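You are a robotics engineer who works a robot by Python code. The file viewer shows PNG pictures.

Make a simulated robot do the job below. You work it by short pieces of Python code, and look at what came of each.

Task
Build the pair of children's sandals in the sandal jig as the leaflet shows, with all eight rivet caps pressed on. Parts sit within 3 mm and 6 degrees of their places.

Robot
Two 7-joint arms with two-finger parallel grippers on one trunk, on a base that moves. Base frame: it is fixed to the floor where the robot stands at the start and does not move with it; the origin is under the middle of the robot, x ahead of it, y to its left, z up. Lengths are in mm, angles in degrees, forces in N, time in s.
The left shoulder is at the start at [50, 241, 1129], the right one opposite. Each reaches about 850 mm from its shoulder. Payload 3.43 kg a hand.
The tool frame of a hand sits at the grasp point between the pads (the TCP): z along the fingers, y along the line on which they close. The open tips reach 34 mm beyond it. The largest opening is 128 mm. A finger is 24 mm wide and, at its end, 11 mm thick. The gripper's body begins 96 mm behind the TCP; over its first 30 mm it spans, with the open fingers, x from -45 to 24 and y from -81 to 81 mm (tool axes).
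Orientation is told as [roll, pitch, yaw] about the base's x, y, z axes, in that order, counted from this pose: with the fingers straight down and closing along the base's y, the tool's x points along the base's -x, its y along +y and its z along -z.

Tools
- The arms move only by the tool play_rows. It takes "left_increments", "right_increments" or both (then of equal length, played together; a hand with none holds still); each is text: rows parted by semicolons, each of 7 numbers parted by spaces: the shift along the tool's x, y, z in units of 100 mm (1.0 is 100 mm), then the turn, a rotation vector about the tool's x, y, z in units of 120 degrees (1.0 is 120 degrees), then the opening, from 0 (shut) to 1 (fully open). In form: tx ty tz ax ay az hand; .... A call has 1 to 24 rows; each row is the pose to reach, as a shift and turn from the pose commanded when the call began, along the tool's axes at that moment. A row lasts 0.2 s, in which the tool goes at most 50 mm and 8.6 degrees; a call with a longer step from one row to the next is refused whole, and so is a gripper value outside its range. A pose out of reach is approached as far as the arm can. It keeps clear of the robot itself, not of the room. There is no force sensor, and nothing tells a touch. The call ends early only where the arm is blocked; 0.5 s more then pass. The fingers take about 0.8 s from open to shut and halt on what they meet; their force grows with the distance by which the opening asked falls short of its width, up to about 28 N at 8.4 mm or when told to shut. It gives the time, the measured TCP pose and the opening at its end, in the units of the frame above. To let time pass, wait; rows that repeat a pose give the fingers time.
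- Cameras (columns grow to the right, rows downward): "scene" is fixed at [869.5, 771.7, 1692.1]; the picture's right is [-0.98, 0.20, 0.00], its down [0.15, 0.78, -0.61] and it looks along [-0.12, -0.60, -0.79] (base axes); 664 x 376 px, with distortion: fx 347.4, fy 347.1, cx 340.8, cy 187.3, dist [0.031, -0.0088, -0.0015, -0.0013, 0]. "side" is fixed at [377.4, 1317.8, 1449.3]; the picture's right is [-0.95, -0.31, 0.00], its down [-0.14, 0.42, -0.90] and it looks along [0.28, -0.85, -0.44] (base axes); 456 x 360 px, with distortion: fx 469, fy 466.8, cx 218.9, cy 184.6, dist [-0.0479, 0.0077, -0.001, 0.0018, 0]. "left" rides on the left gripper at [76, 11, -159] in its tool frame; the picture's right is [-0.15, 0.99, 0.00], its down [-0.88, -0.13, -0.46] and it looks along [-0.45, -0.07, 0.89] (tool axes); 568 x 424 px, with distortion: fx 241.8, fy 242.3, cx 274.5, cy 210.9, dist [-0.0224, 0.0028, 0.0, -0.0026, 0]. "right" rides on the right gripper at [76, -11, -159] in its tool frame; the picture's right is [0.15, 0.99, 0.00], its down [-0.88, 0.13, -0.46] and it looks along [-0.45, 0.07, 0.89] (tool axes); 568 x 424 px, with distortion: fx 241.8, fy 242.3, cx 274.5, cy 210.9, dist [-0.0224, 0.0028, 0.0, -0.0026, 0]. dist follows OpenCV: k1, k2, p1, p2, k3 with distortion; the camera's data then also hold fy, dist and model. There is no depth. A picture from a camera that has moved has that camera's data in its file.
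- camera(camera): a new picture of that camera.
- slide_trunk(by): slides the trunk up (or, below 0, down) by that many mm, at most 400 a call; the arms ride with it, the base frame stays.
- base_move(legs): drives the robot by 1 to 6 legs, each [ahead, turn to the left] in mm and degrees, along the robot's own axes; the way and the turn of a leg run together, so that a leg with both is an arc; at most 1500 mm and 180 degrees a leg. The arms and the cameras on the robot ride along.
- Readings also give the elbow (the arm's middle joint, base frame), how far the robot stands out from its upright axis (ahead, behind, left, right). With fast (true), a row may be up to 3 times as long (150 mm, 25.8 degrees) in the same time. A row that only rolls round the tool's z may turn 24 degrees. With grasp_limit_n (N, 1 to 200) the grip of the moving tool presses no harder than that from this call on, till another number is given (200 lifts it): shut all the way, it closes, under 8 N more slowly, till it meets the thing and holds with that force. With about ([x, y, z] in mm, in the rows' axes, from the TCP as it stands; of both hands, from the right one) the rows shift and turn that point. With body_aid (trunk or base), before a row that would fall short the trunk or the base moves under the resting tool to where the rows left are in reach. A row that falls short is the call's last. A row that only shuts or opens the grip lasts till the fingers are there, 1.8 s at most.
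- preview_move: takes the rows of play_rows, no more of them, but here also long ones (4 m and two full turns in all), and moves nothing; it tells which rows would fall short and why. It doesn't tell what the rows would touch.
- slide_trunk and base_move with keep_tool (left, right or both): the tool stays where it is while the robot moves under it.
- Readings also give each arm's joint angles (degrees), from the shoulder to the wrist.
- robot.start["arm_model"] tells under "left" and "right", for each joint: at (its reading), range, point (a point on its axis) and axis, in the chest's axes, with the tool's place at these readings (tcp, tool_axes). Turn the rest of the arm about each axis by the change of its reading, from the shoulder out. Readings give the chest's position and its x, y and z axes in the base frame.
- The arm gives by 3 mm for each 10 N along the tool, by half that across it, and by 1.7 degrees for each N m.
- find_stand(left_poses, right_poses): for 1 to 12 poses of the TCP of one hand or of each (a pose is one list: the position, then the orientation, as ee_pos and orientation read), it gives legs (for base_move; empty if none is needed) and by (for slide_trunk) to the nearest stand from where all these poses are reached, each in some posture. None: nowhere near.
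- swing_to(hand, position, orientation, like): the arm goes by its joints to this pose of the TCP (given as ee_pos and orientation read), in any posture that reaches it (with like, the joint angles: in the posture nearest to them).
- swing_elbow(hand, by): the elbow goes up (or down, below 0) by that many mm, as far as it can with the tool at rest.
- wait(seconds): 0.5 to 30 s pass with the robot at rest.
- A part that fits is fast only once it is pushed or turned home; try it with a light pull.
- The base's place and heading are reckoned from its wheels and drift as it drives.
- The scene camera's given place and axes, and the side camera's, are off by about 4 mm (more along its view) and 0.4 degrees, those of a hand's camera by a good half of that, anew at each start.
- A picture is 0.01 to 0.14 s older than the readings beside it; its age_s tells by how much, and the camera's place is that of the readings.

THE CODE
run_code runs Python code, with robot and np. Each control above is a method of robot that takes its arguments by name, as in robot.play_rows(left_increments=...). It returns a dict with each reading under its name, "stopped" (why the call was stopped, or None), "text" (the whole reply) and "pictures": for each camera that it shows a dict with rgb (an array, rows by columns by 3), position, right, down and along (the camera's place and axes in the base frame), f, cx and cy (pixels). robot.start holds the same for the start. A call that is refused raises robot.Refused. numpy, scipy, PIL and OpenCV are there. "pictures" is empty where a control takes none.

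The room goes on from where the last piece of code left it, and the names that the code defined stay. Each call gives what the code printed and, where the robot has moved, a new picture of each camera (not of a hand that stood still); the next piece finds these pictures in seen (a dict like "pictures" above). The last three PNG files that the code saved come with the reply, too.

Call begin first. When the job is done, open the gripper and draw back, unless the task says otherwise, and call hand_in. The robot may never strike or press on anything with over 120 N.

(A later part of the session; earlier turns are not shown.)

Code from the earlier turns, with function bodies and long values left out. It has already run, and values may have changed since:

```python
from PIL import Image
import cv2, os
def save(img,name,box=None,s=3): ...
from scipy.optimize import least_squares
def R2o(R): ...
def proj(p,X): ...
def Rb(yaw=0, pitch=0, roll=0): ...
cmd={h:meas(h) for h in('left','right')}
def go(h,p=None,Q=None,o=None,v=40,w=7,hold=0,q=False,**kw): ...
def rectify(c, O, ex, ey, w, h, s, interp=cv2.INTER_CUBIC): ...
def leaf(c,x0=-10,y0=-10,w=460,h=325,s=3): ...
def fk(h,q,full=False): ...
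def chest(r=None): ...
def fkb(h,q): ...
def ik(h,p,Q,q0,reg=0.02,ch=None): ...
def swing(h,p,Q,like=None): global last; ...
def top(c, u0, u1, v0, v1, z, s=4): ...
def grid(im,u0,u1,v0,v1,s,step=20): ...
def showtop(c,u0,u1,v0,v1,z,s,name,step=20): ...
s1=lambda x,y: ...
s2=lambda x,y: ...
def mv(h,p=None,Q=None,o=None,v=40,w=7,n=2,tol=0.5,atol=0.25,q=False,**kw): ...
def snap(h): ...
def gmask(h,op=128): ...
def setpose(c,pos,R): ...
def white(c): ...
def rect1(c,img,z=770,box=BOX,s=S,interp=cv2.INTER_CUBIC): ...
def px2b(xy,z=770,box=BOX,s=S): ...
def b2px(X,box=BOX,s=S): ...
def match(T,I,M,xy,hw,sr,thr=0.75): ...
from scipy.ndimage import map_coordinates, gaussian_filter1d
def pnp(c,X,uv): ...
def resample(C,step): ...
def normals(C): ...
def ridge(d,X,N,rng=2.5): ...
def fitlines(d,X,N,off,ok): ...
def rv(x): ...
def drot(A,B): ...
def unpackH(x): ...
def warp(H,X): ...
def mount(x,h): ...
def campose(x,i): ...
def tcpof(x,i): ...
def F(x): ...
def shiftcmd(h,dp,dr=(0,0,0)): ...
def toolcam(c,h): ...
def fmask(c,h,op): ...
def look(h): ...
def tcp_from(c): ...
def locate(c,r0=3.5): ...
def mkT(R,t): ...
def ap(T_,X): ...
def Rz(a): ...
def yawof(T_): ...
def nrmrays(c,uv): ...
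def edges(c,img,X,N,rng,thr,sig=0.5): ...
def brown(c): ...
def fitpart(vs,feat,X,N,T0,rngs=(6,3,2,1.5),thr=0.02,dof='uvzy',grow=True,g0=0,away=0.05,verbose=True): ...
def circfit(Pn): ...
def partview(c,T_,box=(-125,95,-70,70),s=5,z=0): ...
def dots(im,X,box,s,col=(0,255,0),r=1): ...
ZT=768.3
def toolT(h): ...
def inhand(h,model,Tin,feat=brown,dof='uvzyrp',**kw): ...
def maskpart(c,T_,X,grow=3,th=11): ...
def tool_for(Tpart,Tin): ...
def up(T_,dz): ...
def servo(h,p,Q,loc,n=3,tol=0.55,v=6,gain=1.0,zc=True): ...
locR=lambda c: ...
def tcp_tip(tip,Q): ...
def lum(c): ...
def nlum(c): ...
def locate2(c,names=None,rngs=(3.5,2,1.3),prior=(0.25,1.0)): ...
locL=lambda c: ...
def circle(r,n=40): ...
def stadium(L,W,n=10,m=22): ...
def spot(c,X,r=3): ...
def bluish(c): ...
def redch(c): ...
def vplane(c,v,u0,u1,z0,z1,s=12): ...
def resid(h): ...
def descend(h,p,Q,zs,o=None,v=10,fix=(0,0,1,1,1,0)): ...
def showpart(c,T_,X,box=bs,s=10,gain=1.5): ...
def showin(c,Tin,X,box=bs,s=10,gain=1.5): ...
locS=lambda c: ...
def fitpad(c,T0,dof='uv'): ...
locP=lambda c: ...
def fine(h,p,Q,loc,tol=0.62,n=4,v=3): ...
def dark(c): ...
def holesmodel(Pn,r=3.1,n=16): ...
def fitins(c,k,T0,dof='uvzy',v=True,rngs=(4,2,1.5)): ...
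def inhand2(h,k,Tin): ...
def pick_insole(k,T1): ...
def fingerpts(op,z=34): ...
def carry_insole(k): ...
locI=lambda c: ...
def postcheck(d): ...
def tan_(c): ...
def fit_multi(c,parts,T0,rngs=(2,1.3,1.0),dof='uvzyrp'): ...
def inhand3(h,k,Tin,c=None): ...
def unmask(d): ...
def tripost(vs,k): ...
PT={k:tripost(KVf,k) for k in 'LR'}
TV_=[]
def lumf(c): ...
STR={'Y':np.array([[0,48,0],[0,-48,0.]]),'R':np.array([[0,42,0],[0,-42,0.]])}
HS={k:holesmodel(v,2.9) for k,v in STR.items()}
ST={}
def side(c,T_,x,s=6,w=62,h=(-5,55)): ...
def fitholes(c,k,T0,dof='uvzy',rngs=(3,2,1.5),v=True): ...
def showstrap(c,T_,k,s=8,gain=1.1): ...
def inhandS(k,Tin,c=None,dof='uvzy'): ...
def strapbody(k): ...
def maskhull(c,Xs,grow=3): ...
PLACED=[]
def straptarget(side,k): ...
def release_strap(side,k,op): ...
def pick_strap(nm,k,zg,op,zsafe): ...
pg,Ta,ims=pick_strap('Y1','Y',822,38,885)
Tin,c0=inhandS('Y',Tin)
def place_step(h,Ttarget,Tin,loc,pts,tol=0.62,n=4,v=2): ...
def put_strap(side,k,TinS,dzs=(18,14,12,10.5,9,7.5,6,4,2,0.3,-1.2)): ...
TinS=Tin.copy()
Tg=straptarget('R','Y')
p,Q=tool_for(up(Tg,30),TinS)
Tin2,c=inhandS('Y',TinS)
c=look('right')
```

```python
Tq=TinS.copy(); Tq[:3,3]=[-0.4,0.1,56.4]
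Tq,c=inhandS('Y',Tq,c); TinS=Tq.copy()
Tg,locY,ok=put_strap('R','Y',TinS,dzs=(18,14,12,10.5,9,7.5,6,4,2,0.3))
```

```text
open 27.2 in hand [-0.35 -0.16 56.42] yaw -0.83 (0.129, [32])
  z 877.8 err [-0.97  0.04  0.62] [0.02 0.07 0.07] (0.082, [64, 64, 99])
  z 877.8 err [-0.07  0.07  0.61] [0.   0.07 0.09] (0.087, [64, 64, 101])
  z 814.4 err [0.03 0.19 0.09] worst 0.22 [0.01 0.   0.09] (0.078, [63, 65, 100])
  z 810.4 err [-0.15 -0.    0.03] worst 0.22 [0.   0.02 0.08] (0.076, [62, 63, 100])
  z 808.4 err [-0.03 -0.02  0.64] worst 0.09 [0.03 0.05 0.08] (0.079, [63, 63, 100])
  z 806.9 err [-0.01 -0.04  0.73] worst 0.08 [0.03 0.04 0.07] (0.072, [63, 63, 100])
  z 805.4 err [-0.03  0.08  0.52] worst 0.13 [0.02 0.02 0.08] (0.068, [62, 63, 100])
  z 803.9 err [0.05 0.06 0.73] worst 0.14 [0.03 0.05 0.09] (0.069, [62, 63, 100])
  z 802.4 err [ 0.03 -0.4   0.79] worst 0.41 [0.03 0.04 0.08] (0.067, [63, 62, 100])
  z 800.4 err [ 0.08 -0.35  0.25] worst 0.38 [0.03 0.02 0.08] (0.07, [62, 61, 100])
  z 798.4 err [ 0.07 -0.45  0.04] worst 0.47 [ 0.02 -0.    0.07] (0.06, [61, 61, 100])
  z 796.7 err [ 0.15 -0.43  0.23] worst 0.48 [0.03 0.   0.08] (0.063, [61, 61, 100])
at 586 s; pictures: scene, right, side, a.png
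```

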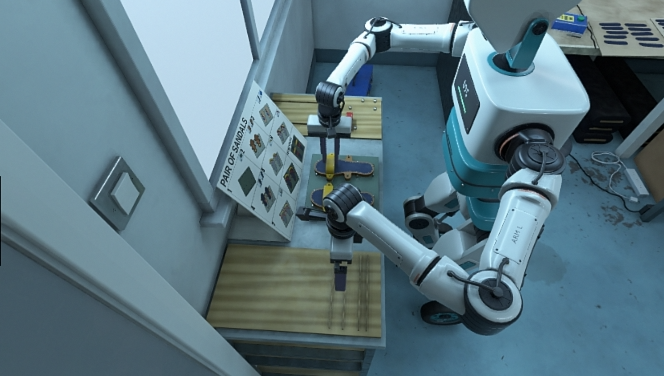

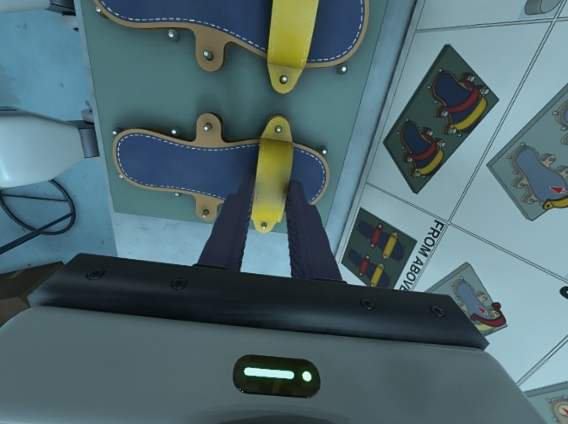

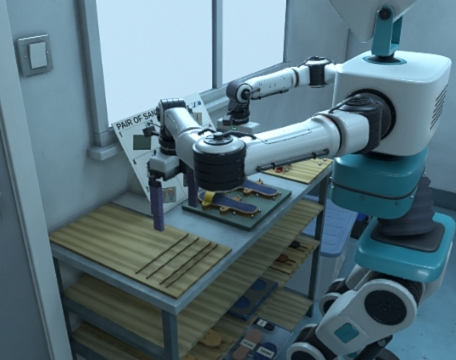

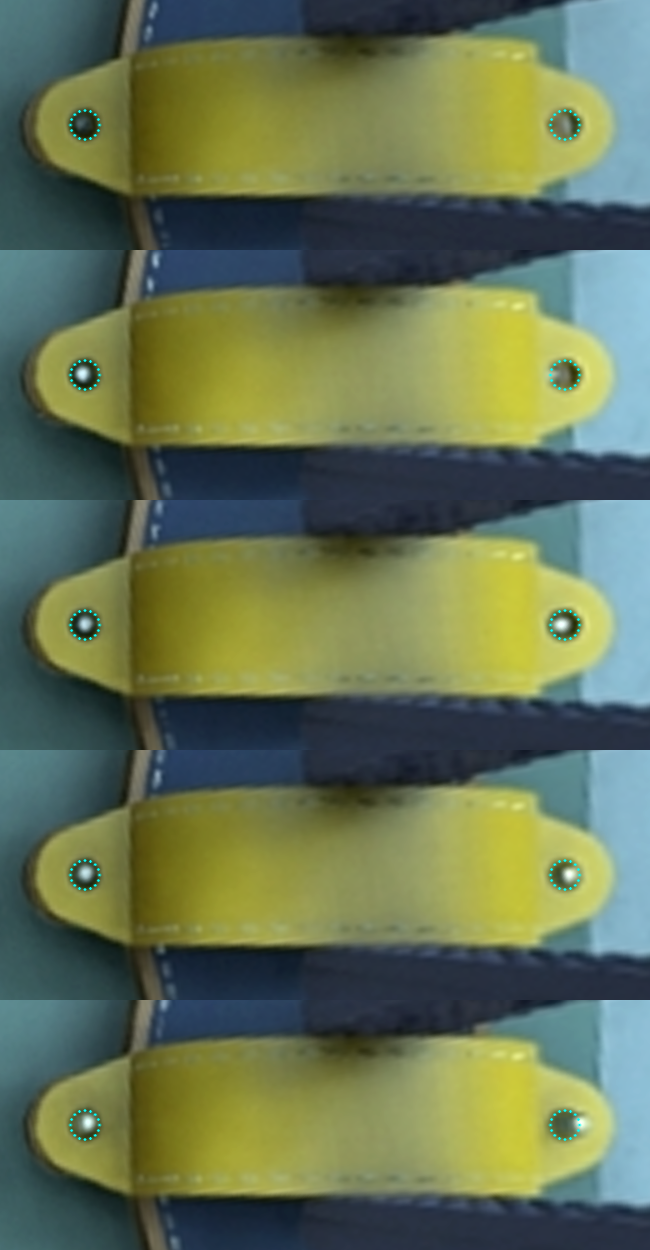

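```python
d,e=place_step('right',up(Tg,-0.7),TinS,locY,STR['Y'],n=1)
release_strap('R','Y',42)
go('right',[-20,-150,900],q=True)
HSfull=dict(HS); 
T1=ST['R1'].copy(); T1[2,3]=771.8; Qg=Rb(yawof(T1)-90)
go('right',[T1[0,3],T1[1,3]-50,890],Qg,o=38/128,hold=1,q=True)
c=look('right'); T1=fitholes(c,'R',T1,'uvy',(4,2,1.5)); ST['R1']=T1; a0=showstrap(c,T1,'R')
HS['R']=holesmodel(STR['R'][:1],2.9)
pg,Ta,ims=pick_strap('R1','R',831,38,890)
Tin=np.linalg.inv(toolT('right'))@Ta
go('right',o=0,hold=3); Tin,c0=inhandS('R',Tin,dof='uv')
for dz,v_ in [(3,3),(12,5)]:
    go('right',pg+[0,0,dz],v=v_,hold=1,q=True); Tin2,c=inhandS('R',Tin,dof='uv')
Image.fromarray(np.vstack([a0]+[showstrap(toolcam(c_,'right'),Tin,'R') for c_ in(c0,c)])).save('a.png')
```

```text
z 795.7 err [ 0.15 -0.32  0.57] worst 0.39 [ 0.   -0.    0.08] (0.074, [61, 61, 100])
fit t [ 36.28 -58.29 796.4 ] rpy [ 0.    0.   -0.73] grow 0.00 med 0.26 p90 0.74 n [32]
target [ 35.84 -58.02 796.4 ]
fit t [ -14.04 -292.67  771.8 ] rpy [ 0.   0.  -0.1] grow 0.00 med 0.22 p90 0.66 n [25]
reading offset [ 1.47 -0.02  0.22 -0.   -0.04  0.  ]
fit t [ -17.6 -293.8  771.6] rpy [ 0.   0.  -0.1] grow 0.00 med 0.27 p90 0.63 n [16]
right pos [ -18.21 -293.53  830.  ] err [-0.21  0.27 -1.  ] rpy [  0.1  -0.  -90.1] angerr [-0.  -0.1  0. ] open 38.2 t 597.3
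fit t [ -17.01 -293.94  771.6 ] rpy [ 0.   0.  -0.1] grow 0.00 med 0.40 p90 0.52 n [16]
right pos [ -18.21 -293.53  830.1 ] err [-0.21  0.27 -0.9 ] rpy [  0.1  -0.  -90.1] angerr [-0.  -0.1  0. ] open 23.5 t 598.7
open 23.5 in hand [-0.19  1.06 59.4 ] yaw -0.10 (0.39, [16])
open 23.5 in hand [-0.06  1.16 59.4 ] yaw -0.10 (0.089, [16])
open 23.5 in hand [ 0.03  1.05 59.4 ] yaw -0.10 (0.024, [16])
at 600 s; pictures: scene, right, side, a.png
```

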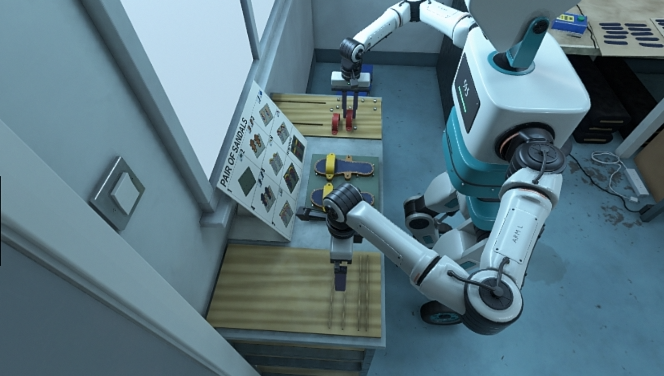

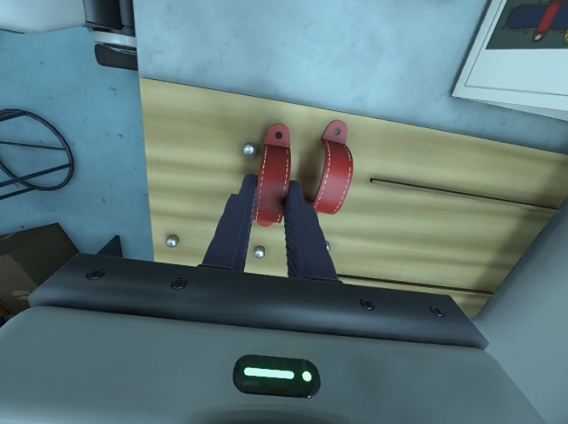

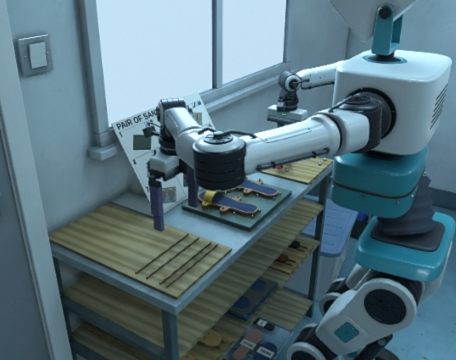

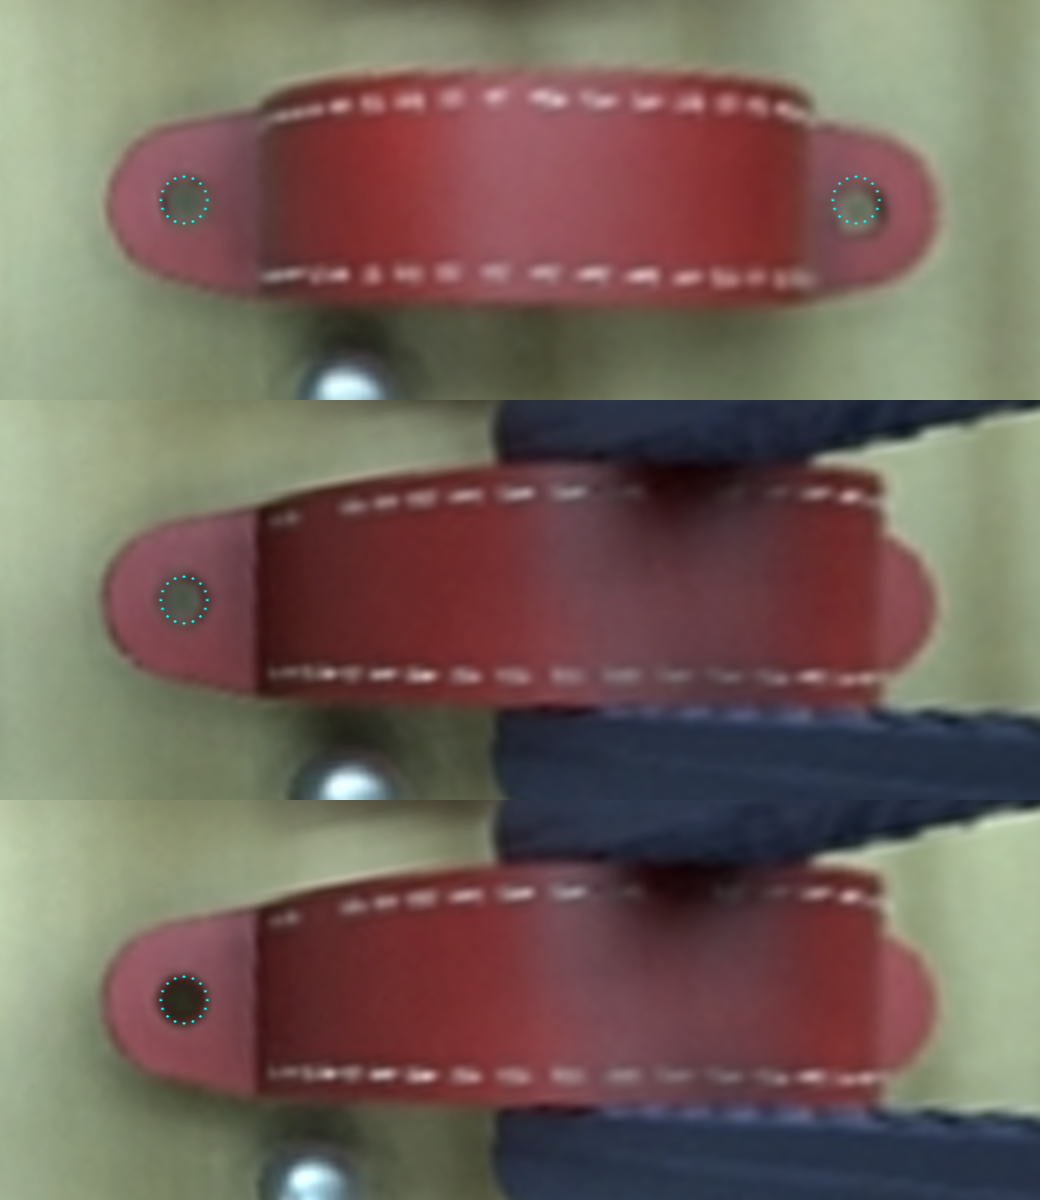

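```python
def arc(cy,r,a0,a1,n=14):
    a=np.radians(np.linspace(a0,a1,n)); N=np.c_[np.cos(a),np.sin(a),np.zeros(n)]; return N*r+[0,cy,0],N
hx,hn=circle(2.9,16); A1=arc(42,9.8,10,170); A2=arc(-42,9.8,215,325)
RM=(np.vstack([hx+[0,42,0],A1[0],A2[0]]),np.vstack([-hn,A1[1],A2[1]]))
def inhandR(Tin,c=None,dof='uvzy',rngs=(3,1.5,1.0)):
    c=c or look('right'); Tt=mkT(*tcp_from(c)[::-1]); Tv,e=fit_multi(c,[(*RM,brown,0.05,1.0)],Tt@Tin,rngs=rngs,dof=dof); Ti=np.linalg.inv(Tt)@Tv
    print('open',c['open'],'in hand',Ti[:3,3],'yaw in hand %.2f'%(yawof(Tv)-yawof(Tt)),e); return Ti,c
inhandR(Tin2,c0); TinS,_=inhandR(Tin2,c); TinS,_=inhandR(TinS,c,'uvy')
def showR(c,Tin): 
    b=(-25,25,-65,65); return dots(np.clip(partview(toolcam(c,'right'),Tin,b,8)*1.3,0,255).astype(np.uint8),RM[0],b,8,(0,255,255),0.8)
a=showR(c,TinS)
def carry_red(side):
    p0=cmd['right'][0]
    go('right',[p0[0]-5,p0[1],888],v=8,q=True)
    go('right',[-25,-170,888],v=15,q=True); inhandR(TinS)
    Tg=straptarget(side,'R'); p,Q=tool_for(up(Tg,30),TinS); print(p,R2o(Q))
    go('right',[p[0],p[1],888],Q,v=18,q=True); return inhandR(TinS)
Tin2,c=carry_red('L')
Image.fromarray(np.vstack([a,showR(c,TinS)])).save('a.png')
```

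```text
open 23.5 in hand [-0.11  0.67 60.14] yaw in hand -90.41 (0.112, [44])
open 23.5 in hand [ 0.07  0.6  59.56] yaw in hand -90.30 (0.033, [28])
open 23.5 in hand [ 0.07  0.6  59.56] yaw in hand -90.30 (0.039, [28])
open 23.5 in hand [-0.14  0.69 59.96] yaw in hand -90.37 (0.163, [44])
[-24.57  77.56 885.96] [  0.     0.   -90.12]
open 23.5 in hand [ 0.51  0.37 57.27] yaw in hand -90.53 (0.141, [44])
at 607 s; pictures: scene, right, side, a.png
```

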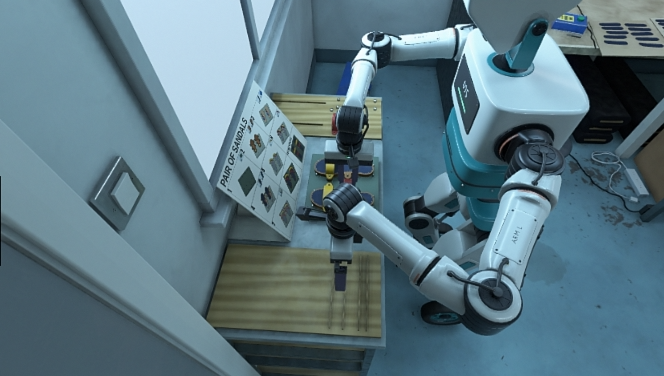

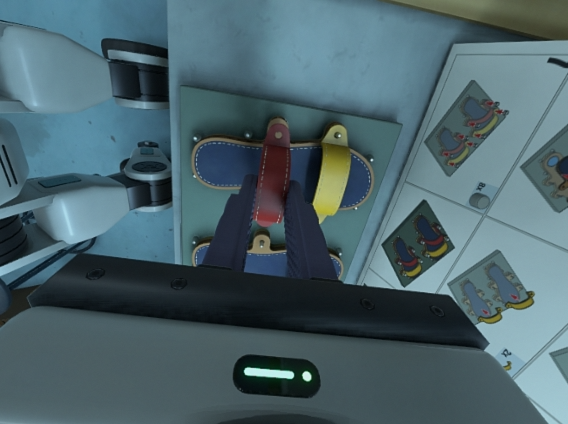

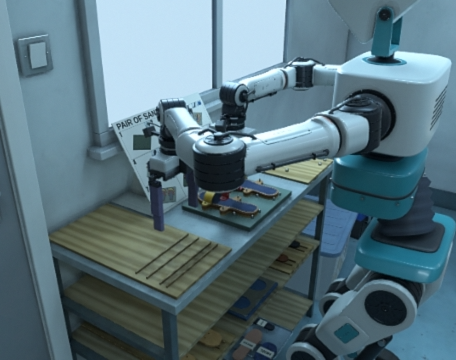

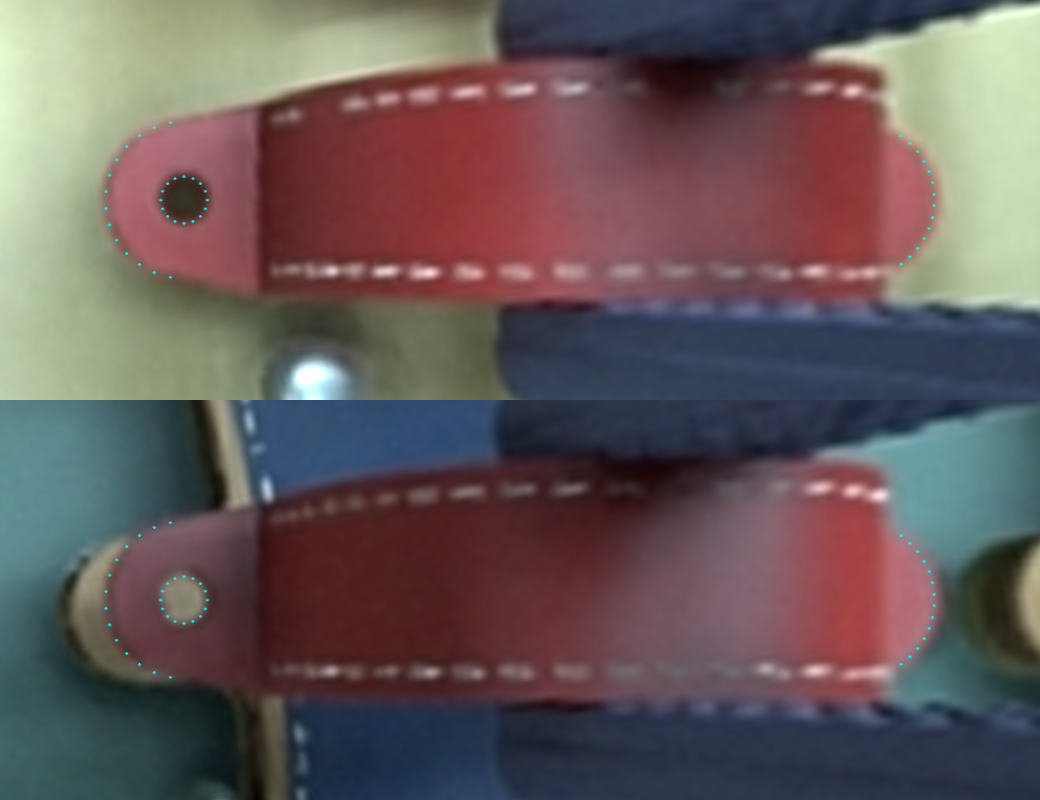

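```python
TinS=mkT(Rb(-90).T@Rz(-0.35),[0.0,0.63,59.6])
Tg,locY,ok=put_strap('L','R',TinS)
```

```text
z 881.0 err [ 0.97 -0.53  0.26] [-0.04 -0.06 -0.45] (0.094, [40, 74, 4])
  z 881.0 err [-0.18  0.65  0.32] [-0.   -0.07  0.08] (0.089, [40, 73, 6])
  z 814.4 err [0.11 0.79 1.16] worst 0.82 [-0.   -0.14  0.15] (0.09, [40, 72, 6])
  z 814.4 err [0.   0.83 1.15] worst 0.83 [-0.02 -0.13  0.13] (0.081, [40, 72, 5])
  z 814.4 err [ 0.01 -0.77  1.11] worst 0.77 [ 0.02 -0.13  0.12] (0.096, [40, 74, 8])
  z 814.4 err [ 0.03 -0.85  1.03] worst 0.86 [ 0.06 -0.13  0.12] (0.11, [40, 74, 10])
  z 810.4 err [0.46 0.43 0.38] worst 0.71 [-0.07 -0.07  0.15] (0.071, [40, 73, 1])
  z 808.4 err [ 0.59 -0.75  0.7 ] worst 1.01 [-0.04 -0.1   0.12] (0.076, [40, 74, 3])
  z 808.4 err [0.49 0.19 0.52] worst 0.59 [-0.02 -0.1   0.1 ] (0.084, [40, 73, 5])
  z 806.9 err [0.32 0.19 0.53] worst 0.44 [ 0.   -0.12  0.11] (0.091, [40, 74, 6])
  z 805.4 err [0.32 0.18 0.28] worst 0.44 [-0.01 -0.09  0.12] (0.091, [40, 74, 5])
  z 803.9 err [0.26 0.19 0.54] worst 0.39 [-0.05 -0.11  0.11] (0.088, [39, 74, 2])
  z 802.4 err [0.32 0.15 0.01] worst 0.43 [-0.06 -0.07  0.11] (0.088, [40, 74, 1])
  z 800.4 err [0.31 0.29 0.68] worst 0.49 [-0.06 -0.09  0.12] (0.085, [40, 75])
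  z 798.4 err [0.4  0.36 0.32] worst 0.60 [-0.06 -0.11  0.11] (0.095, [39, 74])
  z 796.7 err [0.47 0.45 0.47] worst 0.71 [-0.06 -0.11  0.1 ] (0.086, [39, 72])
  z 795.2 err [0.52 0.43 0.75] worst 0.73 [-0.07 -0.13  0.1 ] (0.098, [39, 74])
at 617 s; pictures: scene, right, side, a.png
```

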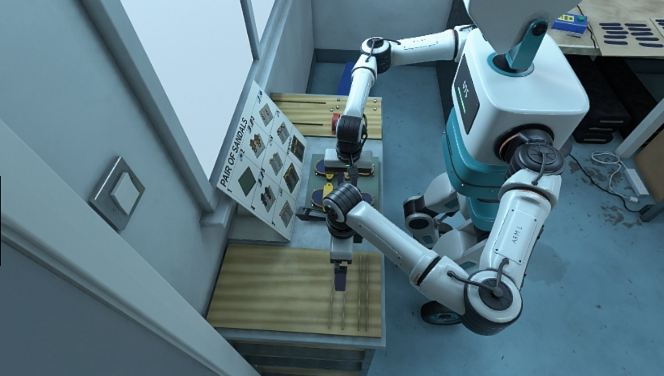

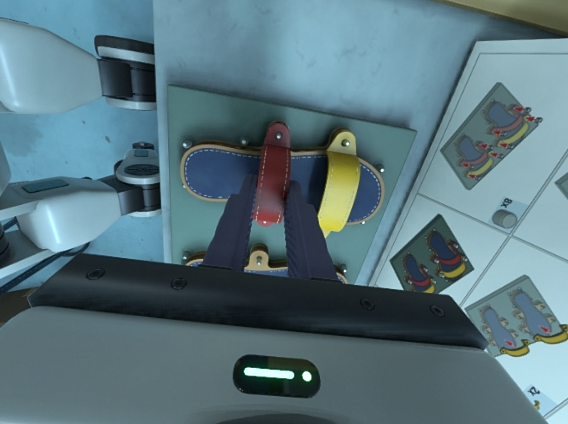

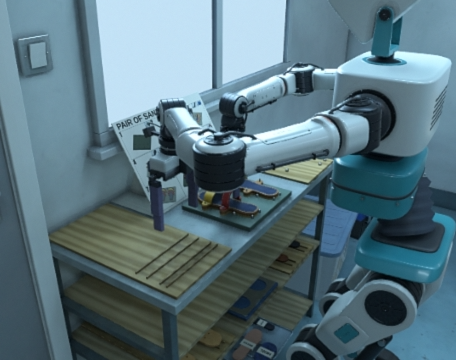

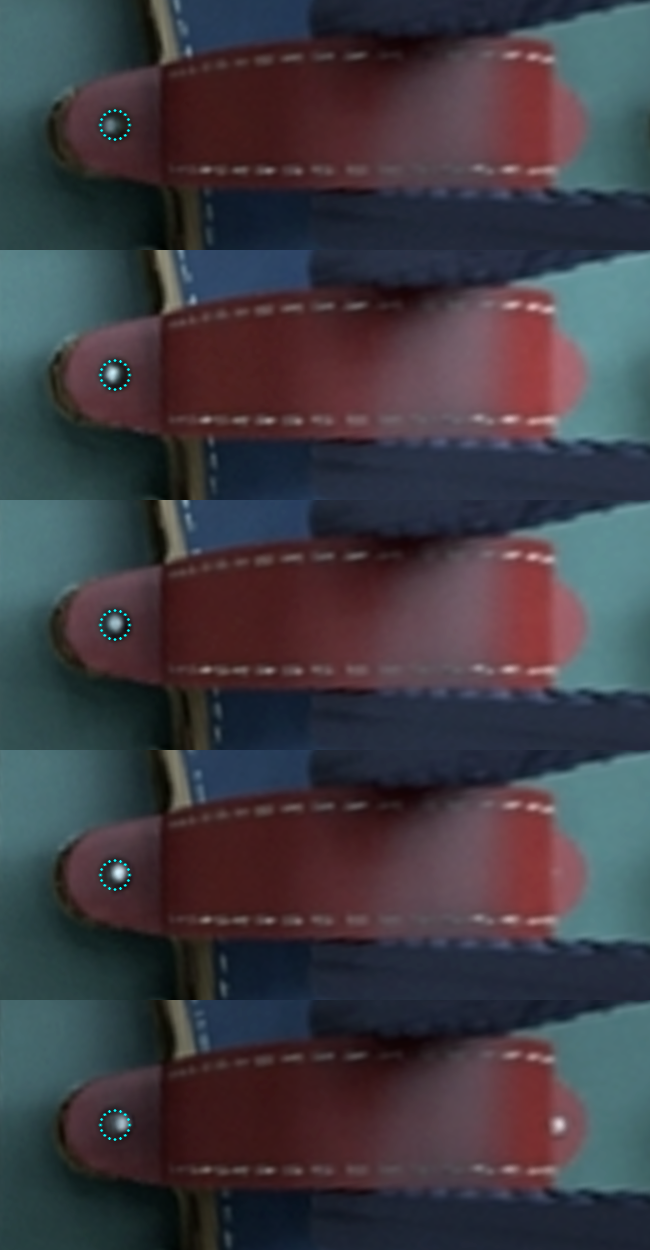

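```python
release_strap('L','R',38)
go('right',[-24,77,900],q=True); go('right',[0,-150,900],q=True)
T1=ST['R2'].copy(); T1[2,3]=771.8; Qg=Rb(yawof(T1)-90)
go('right',[T1[0,3]-4,T1[1,3]-50,890],Qg,o=40/128,hold=1,q=True)
c=look('right'); FM=(np.vstack([hx+[0,42,0],hx+[0,-42,0],A1[0],arc(-42,9.8,190,350)[0]]),np.vstack([-hn,-hn,A1[1],arc(-42,9.8,190,350)[1]]))
T1,e=fit_multi(c,[(*FM,brown,0.05,1.0)],T1,rngs=(5,3,1.5),dof='uvy'); print(T1[:3,3],yawof(T1),e); ST['R2']=T1
pg,Ta,ims=pick_strap('R2','R',831,40,890)
Tin=np.linalg.inv(toolT('right'))@Ta
go('right',o=0,hold=3); Tin,c0=inhandR(Tin,dof='uvy')
for dz,v_ in [(3,3),(12,5)]:
    go('right',pg+[0,0,dz],v=v_,hold=1,q=True); Tin2,c=inhandR(Tin,dof='uvy')
inhandR(Tin,c0)
TinS=Tin2.copy(); a=showR(c,TinS)
Tin2,c=carry_red('R')
Image.fromarray(np.vstack([showR(c0,TinS),a,showR(c,TinS)])).save('a.png')
```

```text
fit t [-23.98  77.71 796.4 ] rpy [ 0.    0.   -0.44] grow 0.00 med 0.02 p90 0.05 n [10]
target [-23.97  77.63 796.4 ]
[  28.28 -284.77  771.8 ] -5.170300036247172 (0.248, [60])
reading offset [ 2.26  0.27 -0.3  -0.03  0.1   0.37]
fit t [  29.87 -285.27  771.6 ] rpy [ 0.    0.   -5.17] grow 0.00 med 0.51 p90 0.63 n [16]
right pos [  32.06 -284.58  830.5 ] err [ 2.6   0.69 -0.5 ] rpy [  0.4   0.1 -94.7] angerr [ 0.07 -0.41  0.47] open 40.2 t 630.2
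fit t [  30.26 -285.72  771.6 ] rpy [ 0.    0.   -5.17] grow 0.00 med 0.52 p90 0.61 n [16]
right pos [  32.16 -284.55  830.5 ] err [ 2.69  0.72 -0.5 ] rpy [  0.4   0.1 -94.7] angerr [ 0.07 -0.41  0.47] open 23.3 t 631.6
open 23.3 in hand [ 0.08  0.67 59.4 ] yaw in hand -89.96 (0.261, [44])
open 23.3 in hand [ 0.13  0.69 59.4 ] yaw in hand -90.00 (0.295, [44])
open 23.3 in hand [ 0.27  0.7  59.4 ] yaw in hand -90.01 (0.263, [36])
open 23.3 in hand [-0.46  0.74 60.81] yaw in hand -89.99 (0.099, [44])
open 23.3 in hand [-0.43  0.78 60.52] yaw in hand -90.01 (0.154, [44])
[-24.66 -59.52 885.8 ] [  0.     0.   -90.73]
open 23.3 in hand [-0.05  0.68 60.34] yaw in hand -89.96 (0.131, [44])
at 639 s; pictures: scene, right, side, a.png
```

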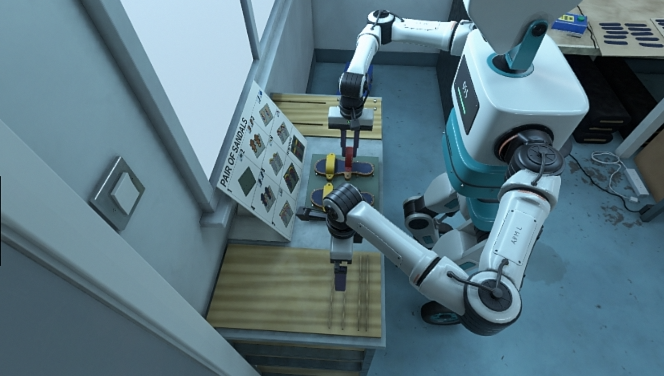

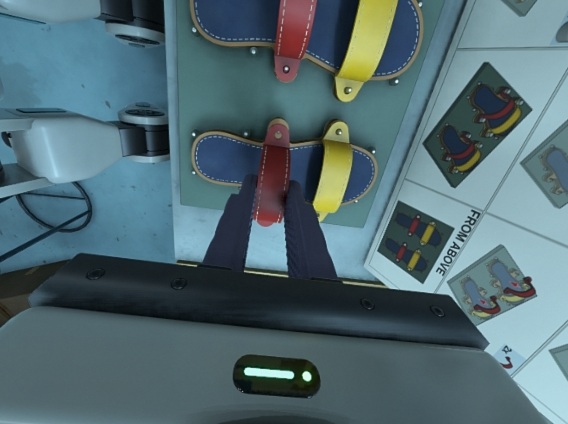

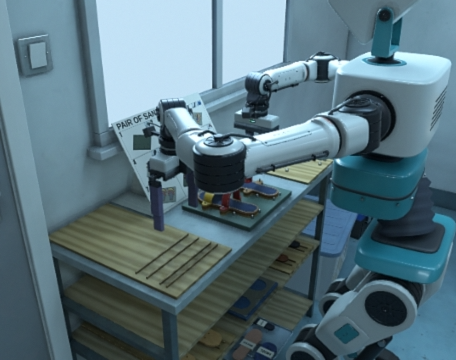

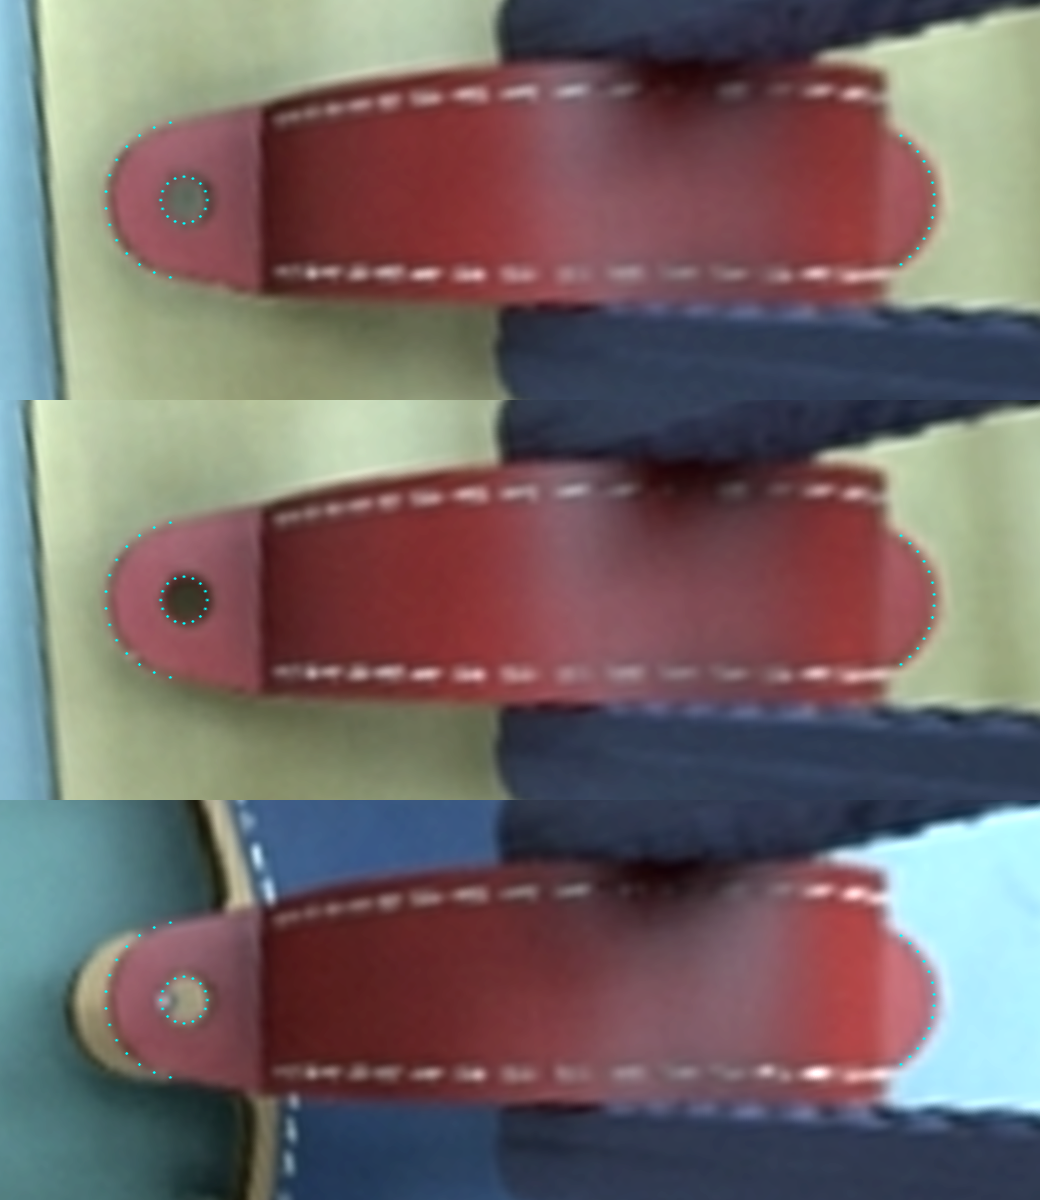

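```python
TinS=mkT(Rb(-90).T@Rz(0.0),[-0.1,0.7,59.7])
Tg,locY,ok=put_strap('R','R',TinS)
```

```text
z 881.1 err [-0.45  0.23  0.45] [-0.08 -0.22  0.1 ] (0.109, [67, 56, 73])
  z 814.4 err [0.43 0.23 0.2 ] worst 0.56 [-0.05 -0.18  0.1 ] (0.11, [67, 55, 73])
  z 810.4 err [0.23 0.35 0.25] worst 0.47 [-0.04 -0.18  0.11] (0.111, [66, 55, 73])
  z 808.4 err [0.29 0.37 0.15] worst 0.53 [-0.05 -0.19  0.11] (0.115, [66, 55, 73])
  z 806.9 err [0.45 0.42 0.43] worst 0.68 [-0.08 -0.22  0.12] (0.108, [66, 53, 73])
  z 805.4 err [ 0.44  0.37 -0.04] worst 0.64 [-0.09 -0.22  0.11] (0.102, [66, 53, 73])
  z 803.9 err [0.42 0.36 0.34] worst 0.61 [-0.07 -0.22  0.11] (0.114, [66, 54, 74])
  z 802.4 err [0.52 0.37 0.26] worst 0.71 [-0.08 -0.21  0.12] (0.121, [66, 52, 75])
  z 800.4 err [0.45 0.33 0.53] worst 0.62 [-0.07 -0.24  0.11] (0.114, [66, 54, 76])
  z 798.4 err [0.39 0.31 0.81] worst 0.57 [-0.05 -0.21  0.11] (0.13, [66, 52, 75])
  z 796.7 err [0.32 0.28 1.25] worst 0.49 [-0.04 -0.23  0.11] (0.121, [65, 51, 76])
  z 795.2 err [0.2  0.21 0.8 ] worst 0.34 [-0.05 -0.21  0.1 ] (0.124, [66, 52, 75])
at 646 s; pictures: scene, right, side, a.png
```

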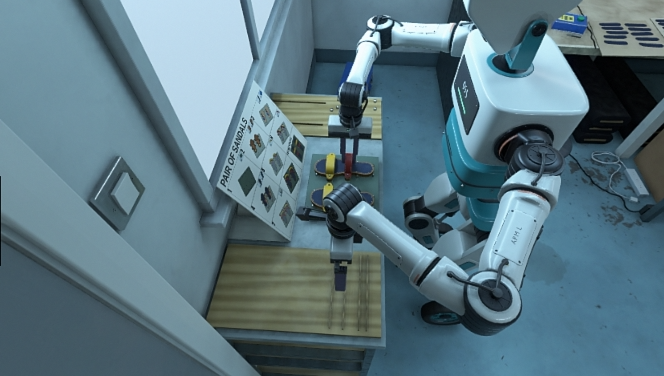

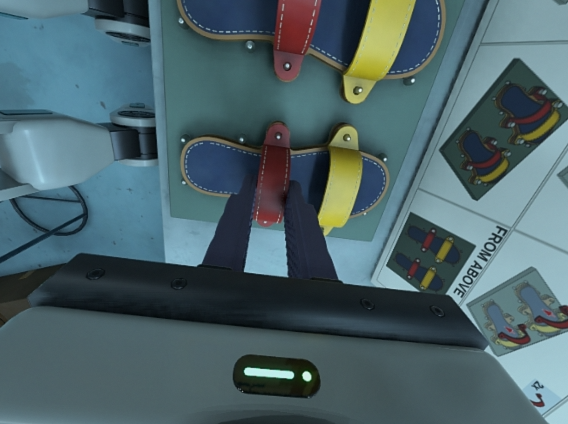

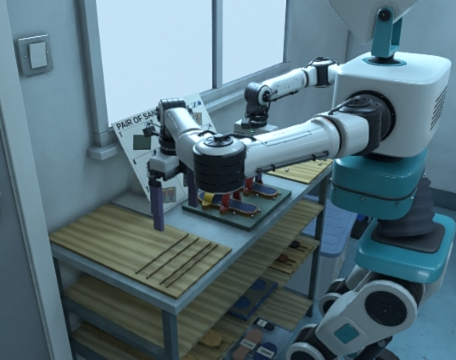

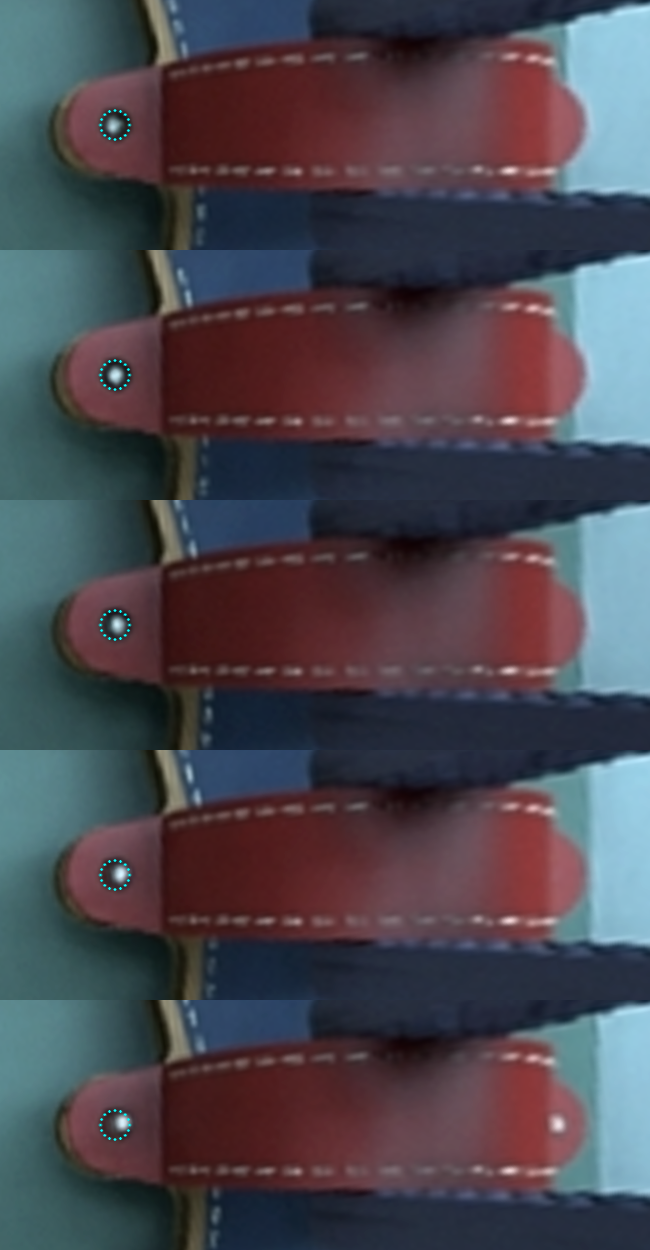

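```python
release_strap('R','R',38)
go('right',[-24,-59,900],q=True)
def locJ(c,extra=()):
    d=locate2(maskhull(c,PLACED+list(extra))); d['M0']=c['M']; return d
KV=[]
for pp,QQ in [([5,-60,895],Rb(-90)),([5,-130,895],Rb(-90)),([5,50,895],Rb(-90)),([40,10,895],Rb(0)),([90,10,895],Rb(0)),([-70,10,895],Rb(-180)),([-20,10,895],Rb(-180))]:
    go('right',pp,QQ,o=1,hold=2,q=True); KV.append(look('right'))
KVf=[unmask(locJ(c)) for c in KV]
for c,d in zip(KV,KVf): print(tcp_from(d)[0]-c['cmd'][0],drot(tcp_from(d)[1],c['cmd'][1]),d['rms'])
for k in 'LR': print(k,tripost(KVf,k)-PT[k])
Image.fromarray(np.clip(top(KVf[5],-120,100,-125,145,796,4)*1.2,0,255).astype(np.uint8)).save('a.png')
go('right',[-30,-200,900],Rb(-135),q=True)
go('right',[-10,-370,835],Rb(-90,-35),hold=2); CV1=look('right')
save(CV1['rgb'],'b.png',(130,60,430,270),4.5)
```

```text
fit t [-24.09 -59.47 796.4 ] rpy [ 0.    0.   -1.39] grow 0.00 med 0.04 p90 0.11 n [14]
target [-23.96 -59.27 796.4 ]
[ 0.22  0.9  -0.56] [-0.1  -0.05  0.21] (0.101, [72, 56, 82])
[ 2.46 -1.17 -0.19] [ 0.05 -0.07  0.19] (0.099, [84, 93])
[-0.    0.86  0.87] [-0.25 -0.01  0.1 ] (0.132, [42, 92, 60])
[ 0.62 -0.17 -0.5 ] [ 0.28 -0.22  0.18] (0.125, [83, 85, 64])
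[0.26 1.44 0.95] [ 0.23  0.   -0.03] (0.104, [96, 58, 47])
[ 0.68  1.11 -0.01] [-0.05 -0.08  0.25] (0.12, [56, 60, 75])
[1.55 0.64 0.19] [-0.03  0.1   0.43] (0.091, [102, 75, 78])
L [[ 0.03  0.12  0.72]
 [ 0.23  0.04 -0.8 ]
 [ 0.32  0.1   0.3 ]
 [ 0.22  0.18 -0.34]]
R [[ 0.22 -0.17  0.54]
 [ 0.24  0.16  0.37]
 [ 0.29 -0.14  0.5 ]
 [ 0.17  0.16  0.21]]
right pos [  -6.9  -369.75  836.3 ] err [3.1  0.25 1.3 ] rpy [  0.1 -35.  -89.9] angerr [ 0.   -0.08  0.16] open 128.0 t 668.7
at 669 s; pictures: scene, right, side, a.png, b.png
```

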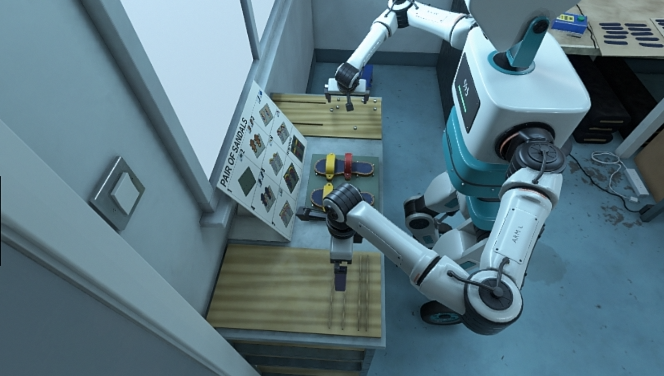

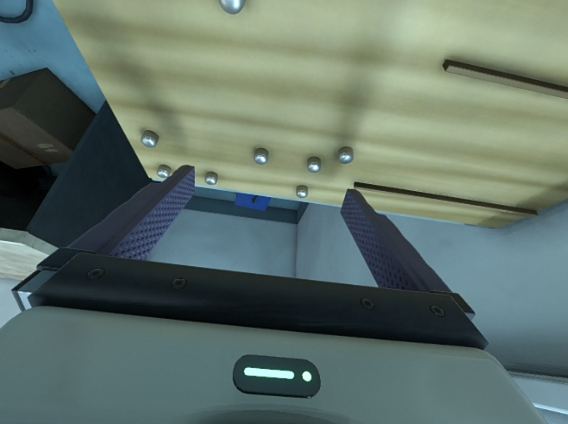

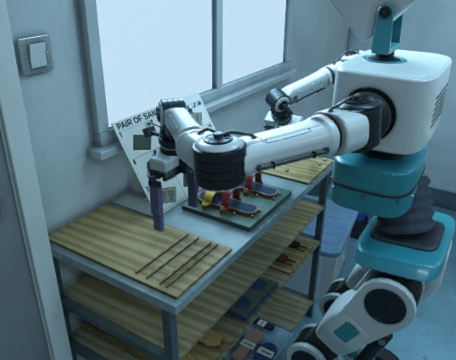

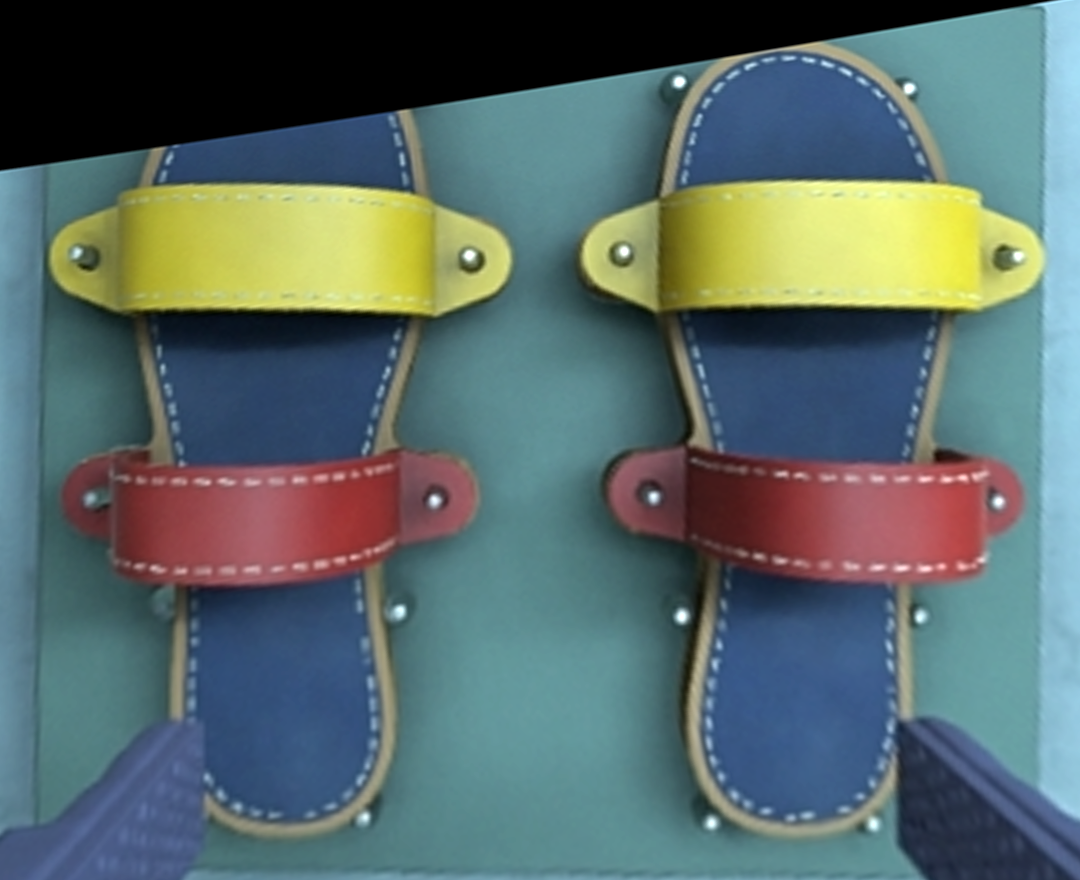

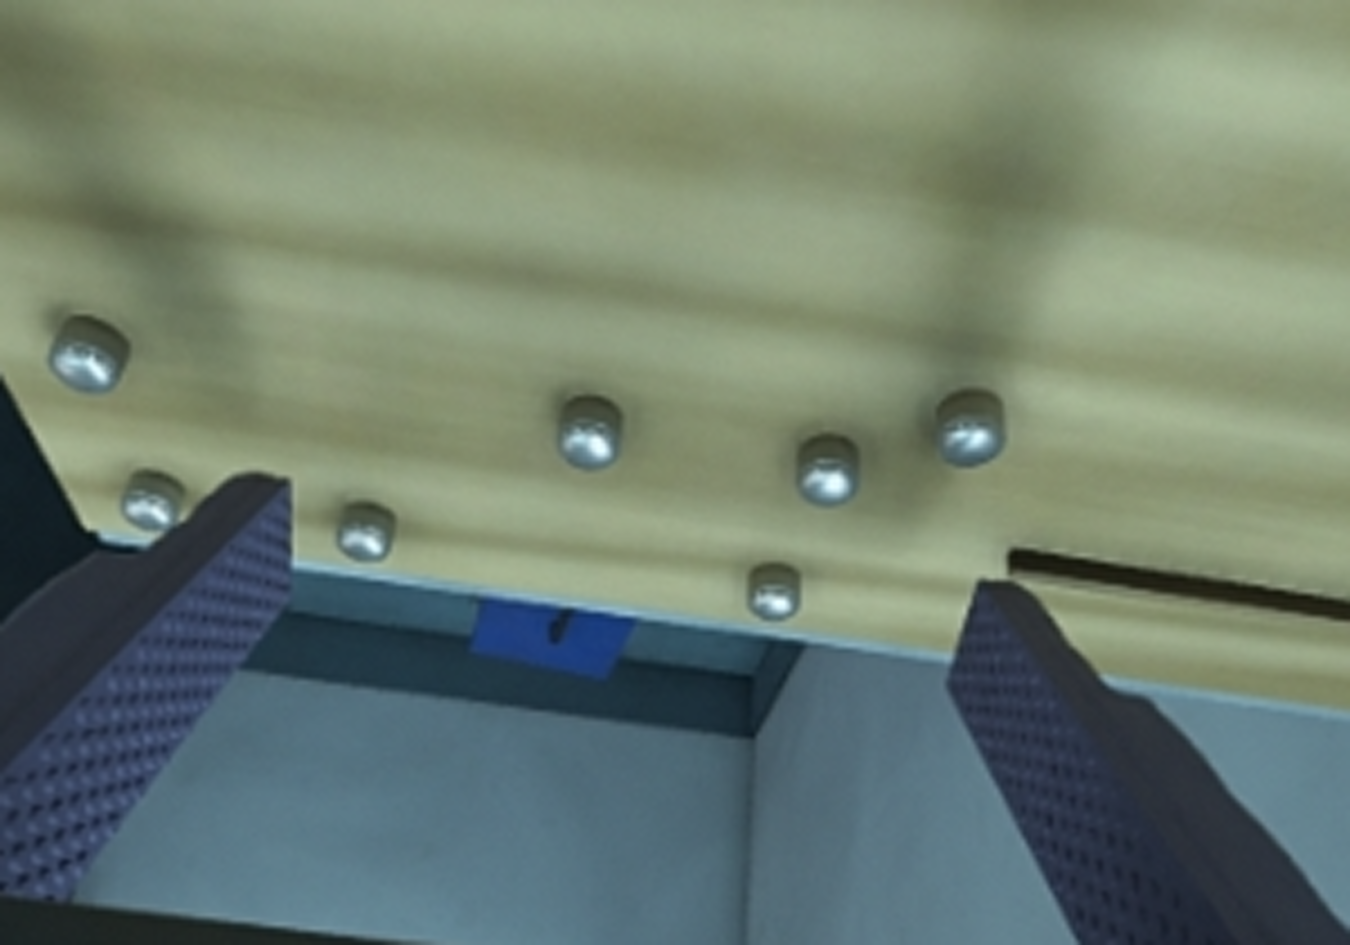

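```python
for k in 'LR': PT[k]=PT[k]+0.6*np.nan_to_num(tripost(KVf,k)-PT[k])*[1,1,0]
def capmodel(R=6.5,h1=7.5,h2=3.0,n=36):
    a=np.arange(n)*2*np.pi/n; pr=[(R,0),(R,h1)]+[(R*np.cos(t),h1+h2*np.sin(t)) for t in np.linspace(0.25,np.pi/2,6)]
    return np.array([[r_*np.cos(t),r_*np.sin(t),z_] for r_,z_ in pr for t in a])
def silh(c,X,m=32):
    uv=proj(c,X); a=np.arange(m)*2*np.pi/m; n=np.c_[np.cos(a),np.sin(a)]; s=uv@n.T
    w=np.exp((s-s.max(0))/0.08); return (w.T@uv)/w.sum(0)[:,None],n,s.max(0)
def edges2d(img,M,pts,n,rng,thr):
    t=np.arange(-rng-1,rng+1.01,0.1); uv=pts[:,None]+n[:,None]*t[None,:,None]
    prof=map_coordinates(img,[uv[...,1],uv[...,0]],order=3,mode='nearest'); mk=map_coordinates(M,[uv[...,1],uv[...,0]],order=0,mode='constant').min(1)>0
    g=-gaussian_filter1d(prof,4,axis=1,order=1,mode='nearest')*10; k=g[:,10:-10].argmax(1)+10; gm=g[np.arange(len(pts)),k]
    return t[k],mk&(gm>thr)&(k>10)&(k<len(t)-11)
def capfeat(c): return -np.log(c['rgb'].astype(np.float32)[...,:2].mean(2)+15)
CAPS=np.array([[-41,-271.5],[-17.5,-388],[32,-388],[32.5,-436],[55,-370.5],[-68.5,-436],[-119,-387],[-119,-436]],float)
def zoom(c,X,pts=None,r=14,s=12):
    uv=proj(c,X)[0]; M_=np.array([[1/s,0,uv[0]-r],[0,1/s,uv[1]-r]]); im=cv2.warpAffine(c['rgb'],M_,(2*r*s,2*r*s),flags=cv2.INTER_CUBIC|cv2.WARP_INVERSE_MAP)
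    if pts is not None:
        for q in (pts-uv+r)*s: cv2.circle(im,(int(q[0]*8),int(q[1]*8)),10,(255,0,0),-1,cv2.LINE_AA,3)
    return im
def fitcap(c,p0,CM,rngs=(4,2,1.5),R3=np.eye(3),axes=np.eye(3)[:2],feat=capfeat,thr=0.04):
    p=np.array(p0,float); F_=feat(c)
    for rr in rngs:
        pts,n,s=silh(c,p+CM@R3.T); off,ok=edges2d(F_,c['M'],pts,n,rr,thr); tgt=((pts*n).sum(1)+off)[ok]
        sol=least_squares(lambda x: np.r_[silh(c,p+x[:-1]@axes+CM@R3.T)[2][ok]+x[-1]-tgt,0.3*x[-1],1e-3*x[:-1]],np.zeros(len(axes)+1),loss='soft_l1',f_scale=0.3); p=p+sol.x[:-1]@axes
    return p,(round(float(np.median(np.abs(sol.fun))),2),int(ok.sum()),round(float(sol.x[-1]),2)),(n[ok],tgt)
CM=capmodel(); obsc=[]
for c in [CV1,TV_[0],TV_[2],TV_[5],TV_[4]]:
    for q in CAPS[[1,2,4,5,6]]:
        uv=proj(c,[*q,773])[0].round().astype(int)
        if not(15<uv[0]<550 and 15<uv[1]<400) or c['M'][uv[1]-12:uv[1]+13,uv[0]-12:uv[0]+13].min()==0: continue
        p,e,ob=fitcap(c,[*q,ZT],CM)
        if e[1]>24: obsc.append((c,p,ob))
def fsh(x):
    CM_=capmodel(*x[:3]); return np.concatenate([(proj(c,p+[*x[3+2*i:5+2*i],0]+CM_)@ob[0].T).max(0)-ob[1] for i,(c,p,ob) in enumerate(obsc)])
sol=least_squares(fsh,np.r_[6.5,7.5,3,np.zeros(2*len(obsc))],loss='soft_l1',f_scale=0.3); print(len(obsc),sol.x[:3],np.median(np.abs(sol.fun)))
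CM=capmodel(*sol.x[:3])
ims=[zoom(c,p+[0,0,5],silh(c,p+[*sol.x[3+2*i:5+2*i],0]+CM)[0]) for i,(c,p,ob) in enumerate(obsc)][:12]
while len(ims)<12: ims.append(ims[0]*0)
Image.fromarray(np.vstack([np.hstack(ims[i:i+4]) for i in(0,4,8)])).save('a.png')
```

```text
18 [6.53 7.69 3.09] 0.09243834642661852
at 669 s; pictures: a.png
```

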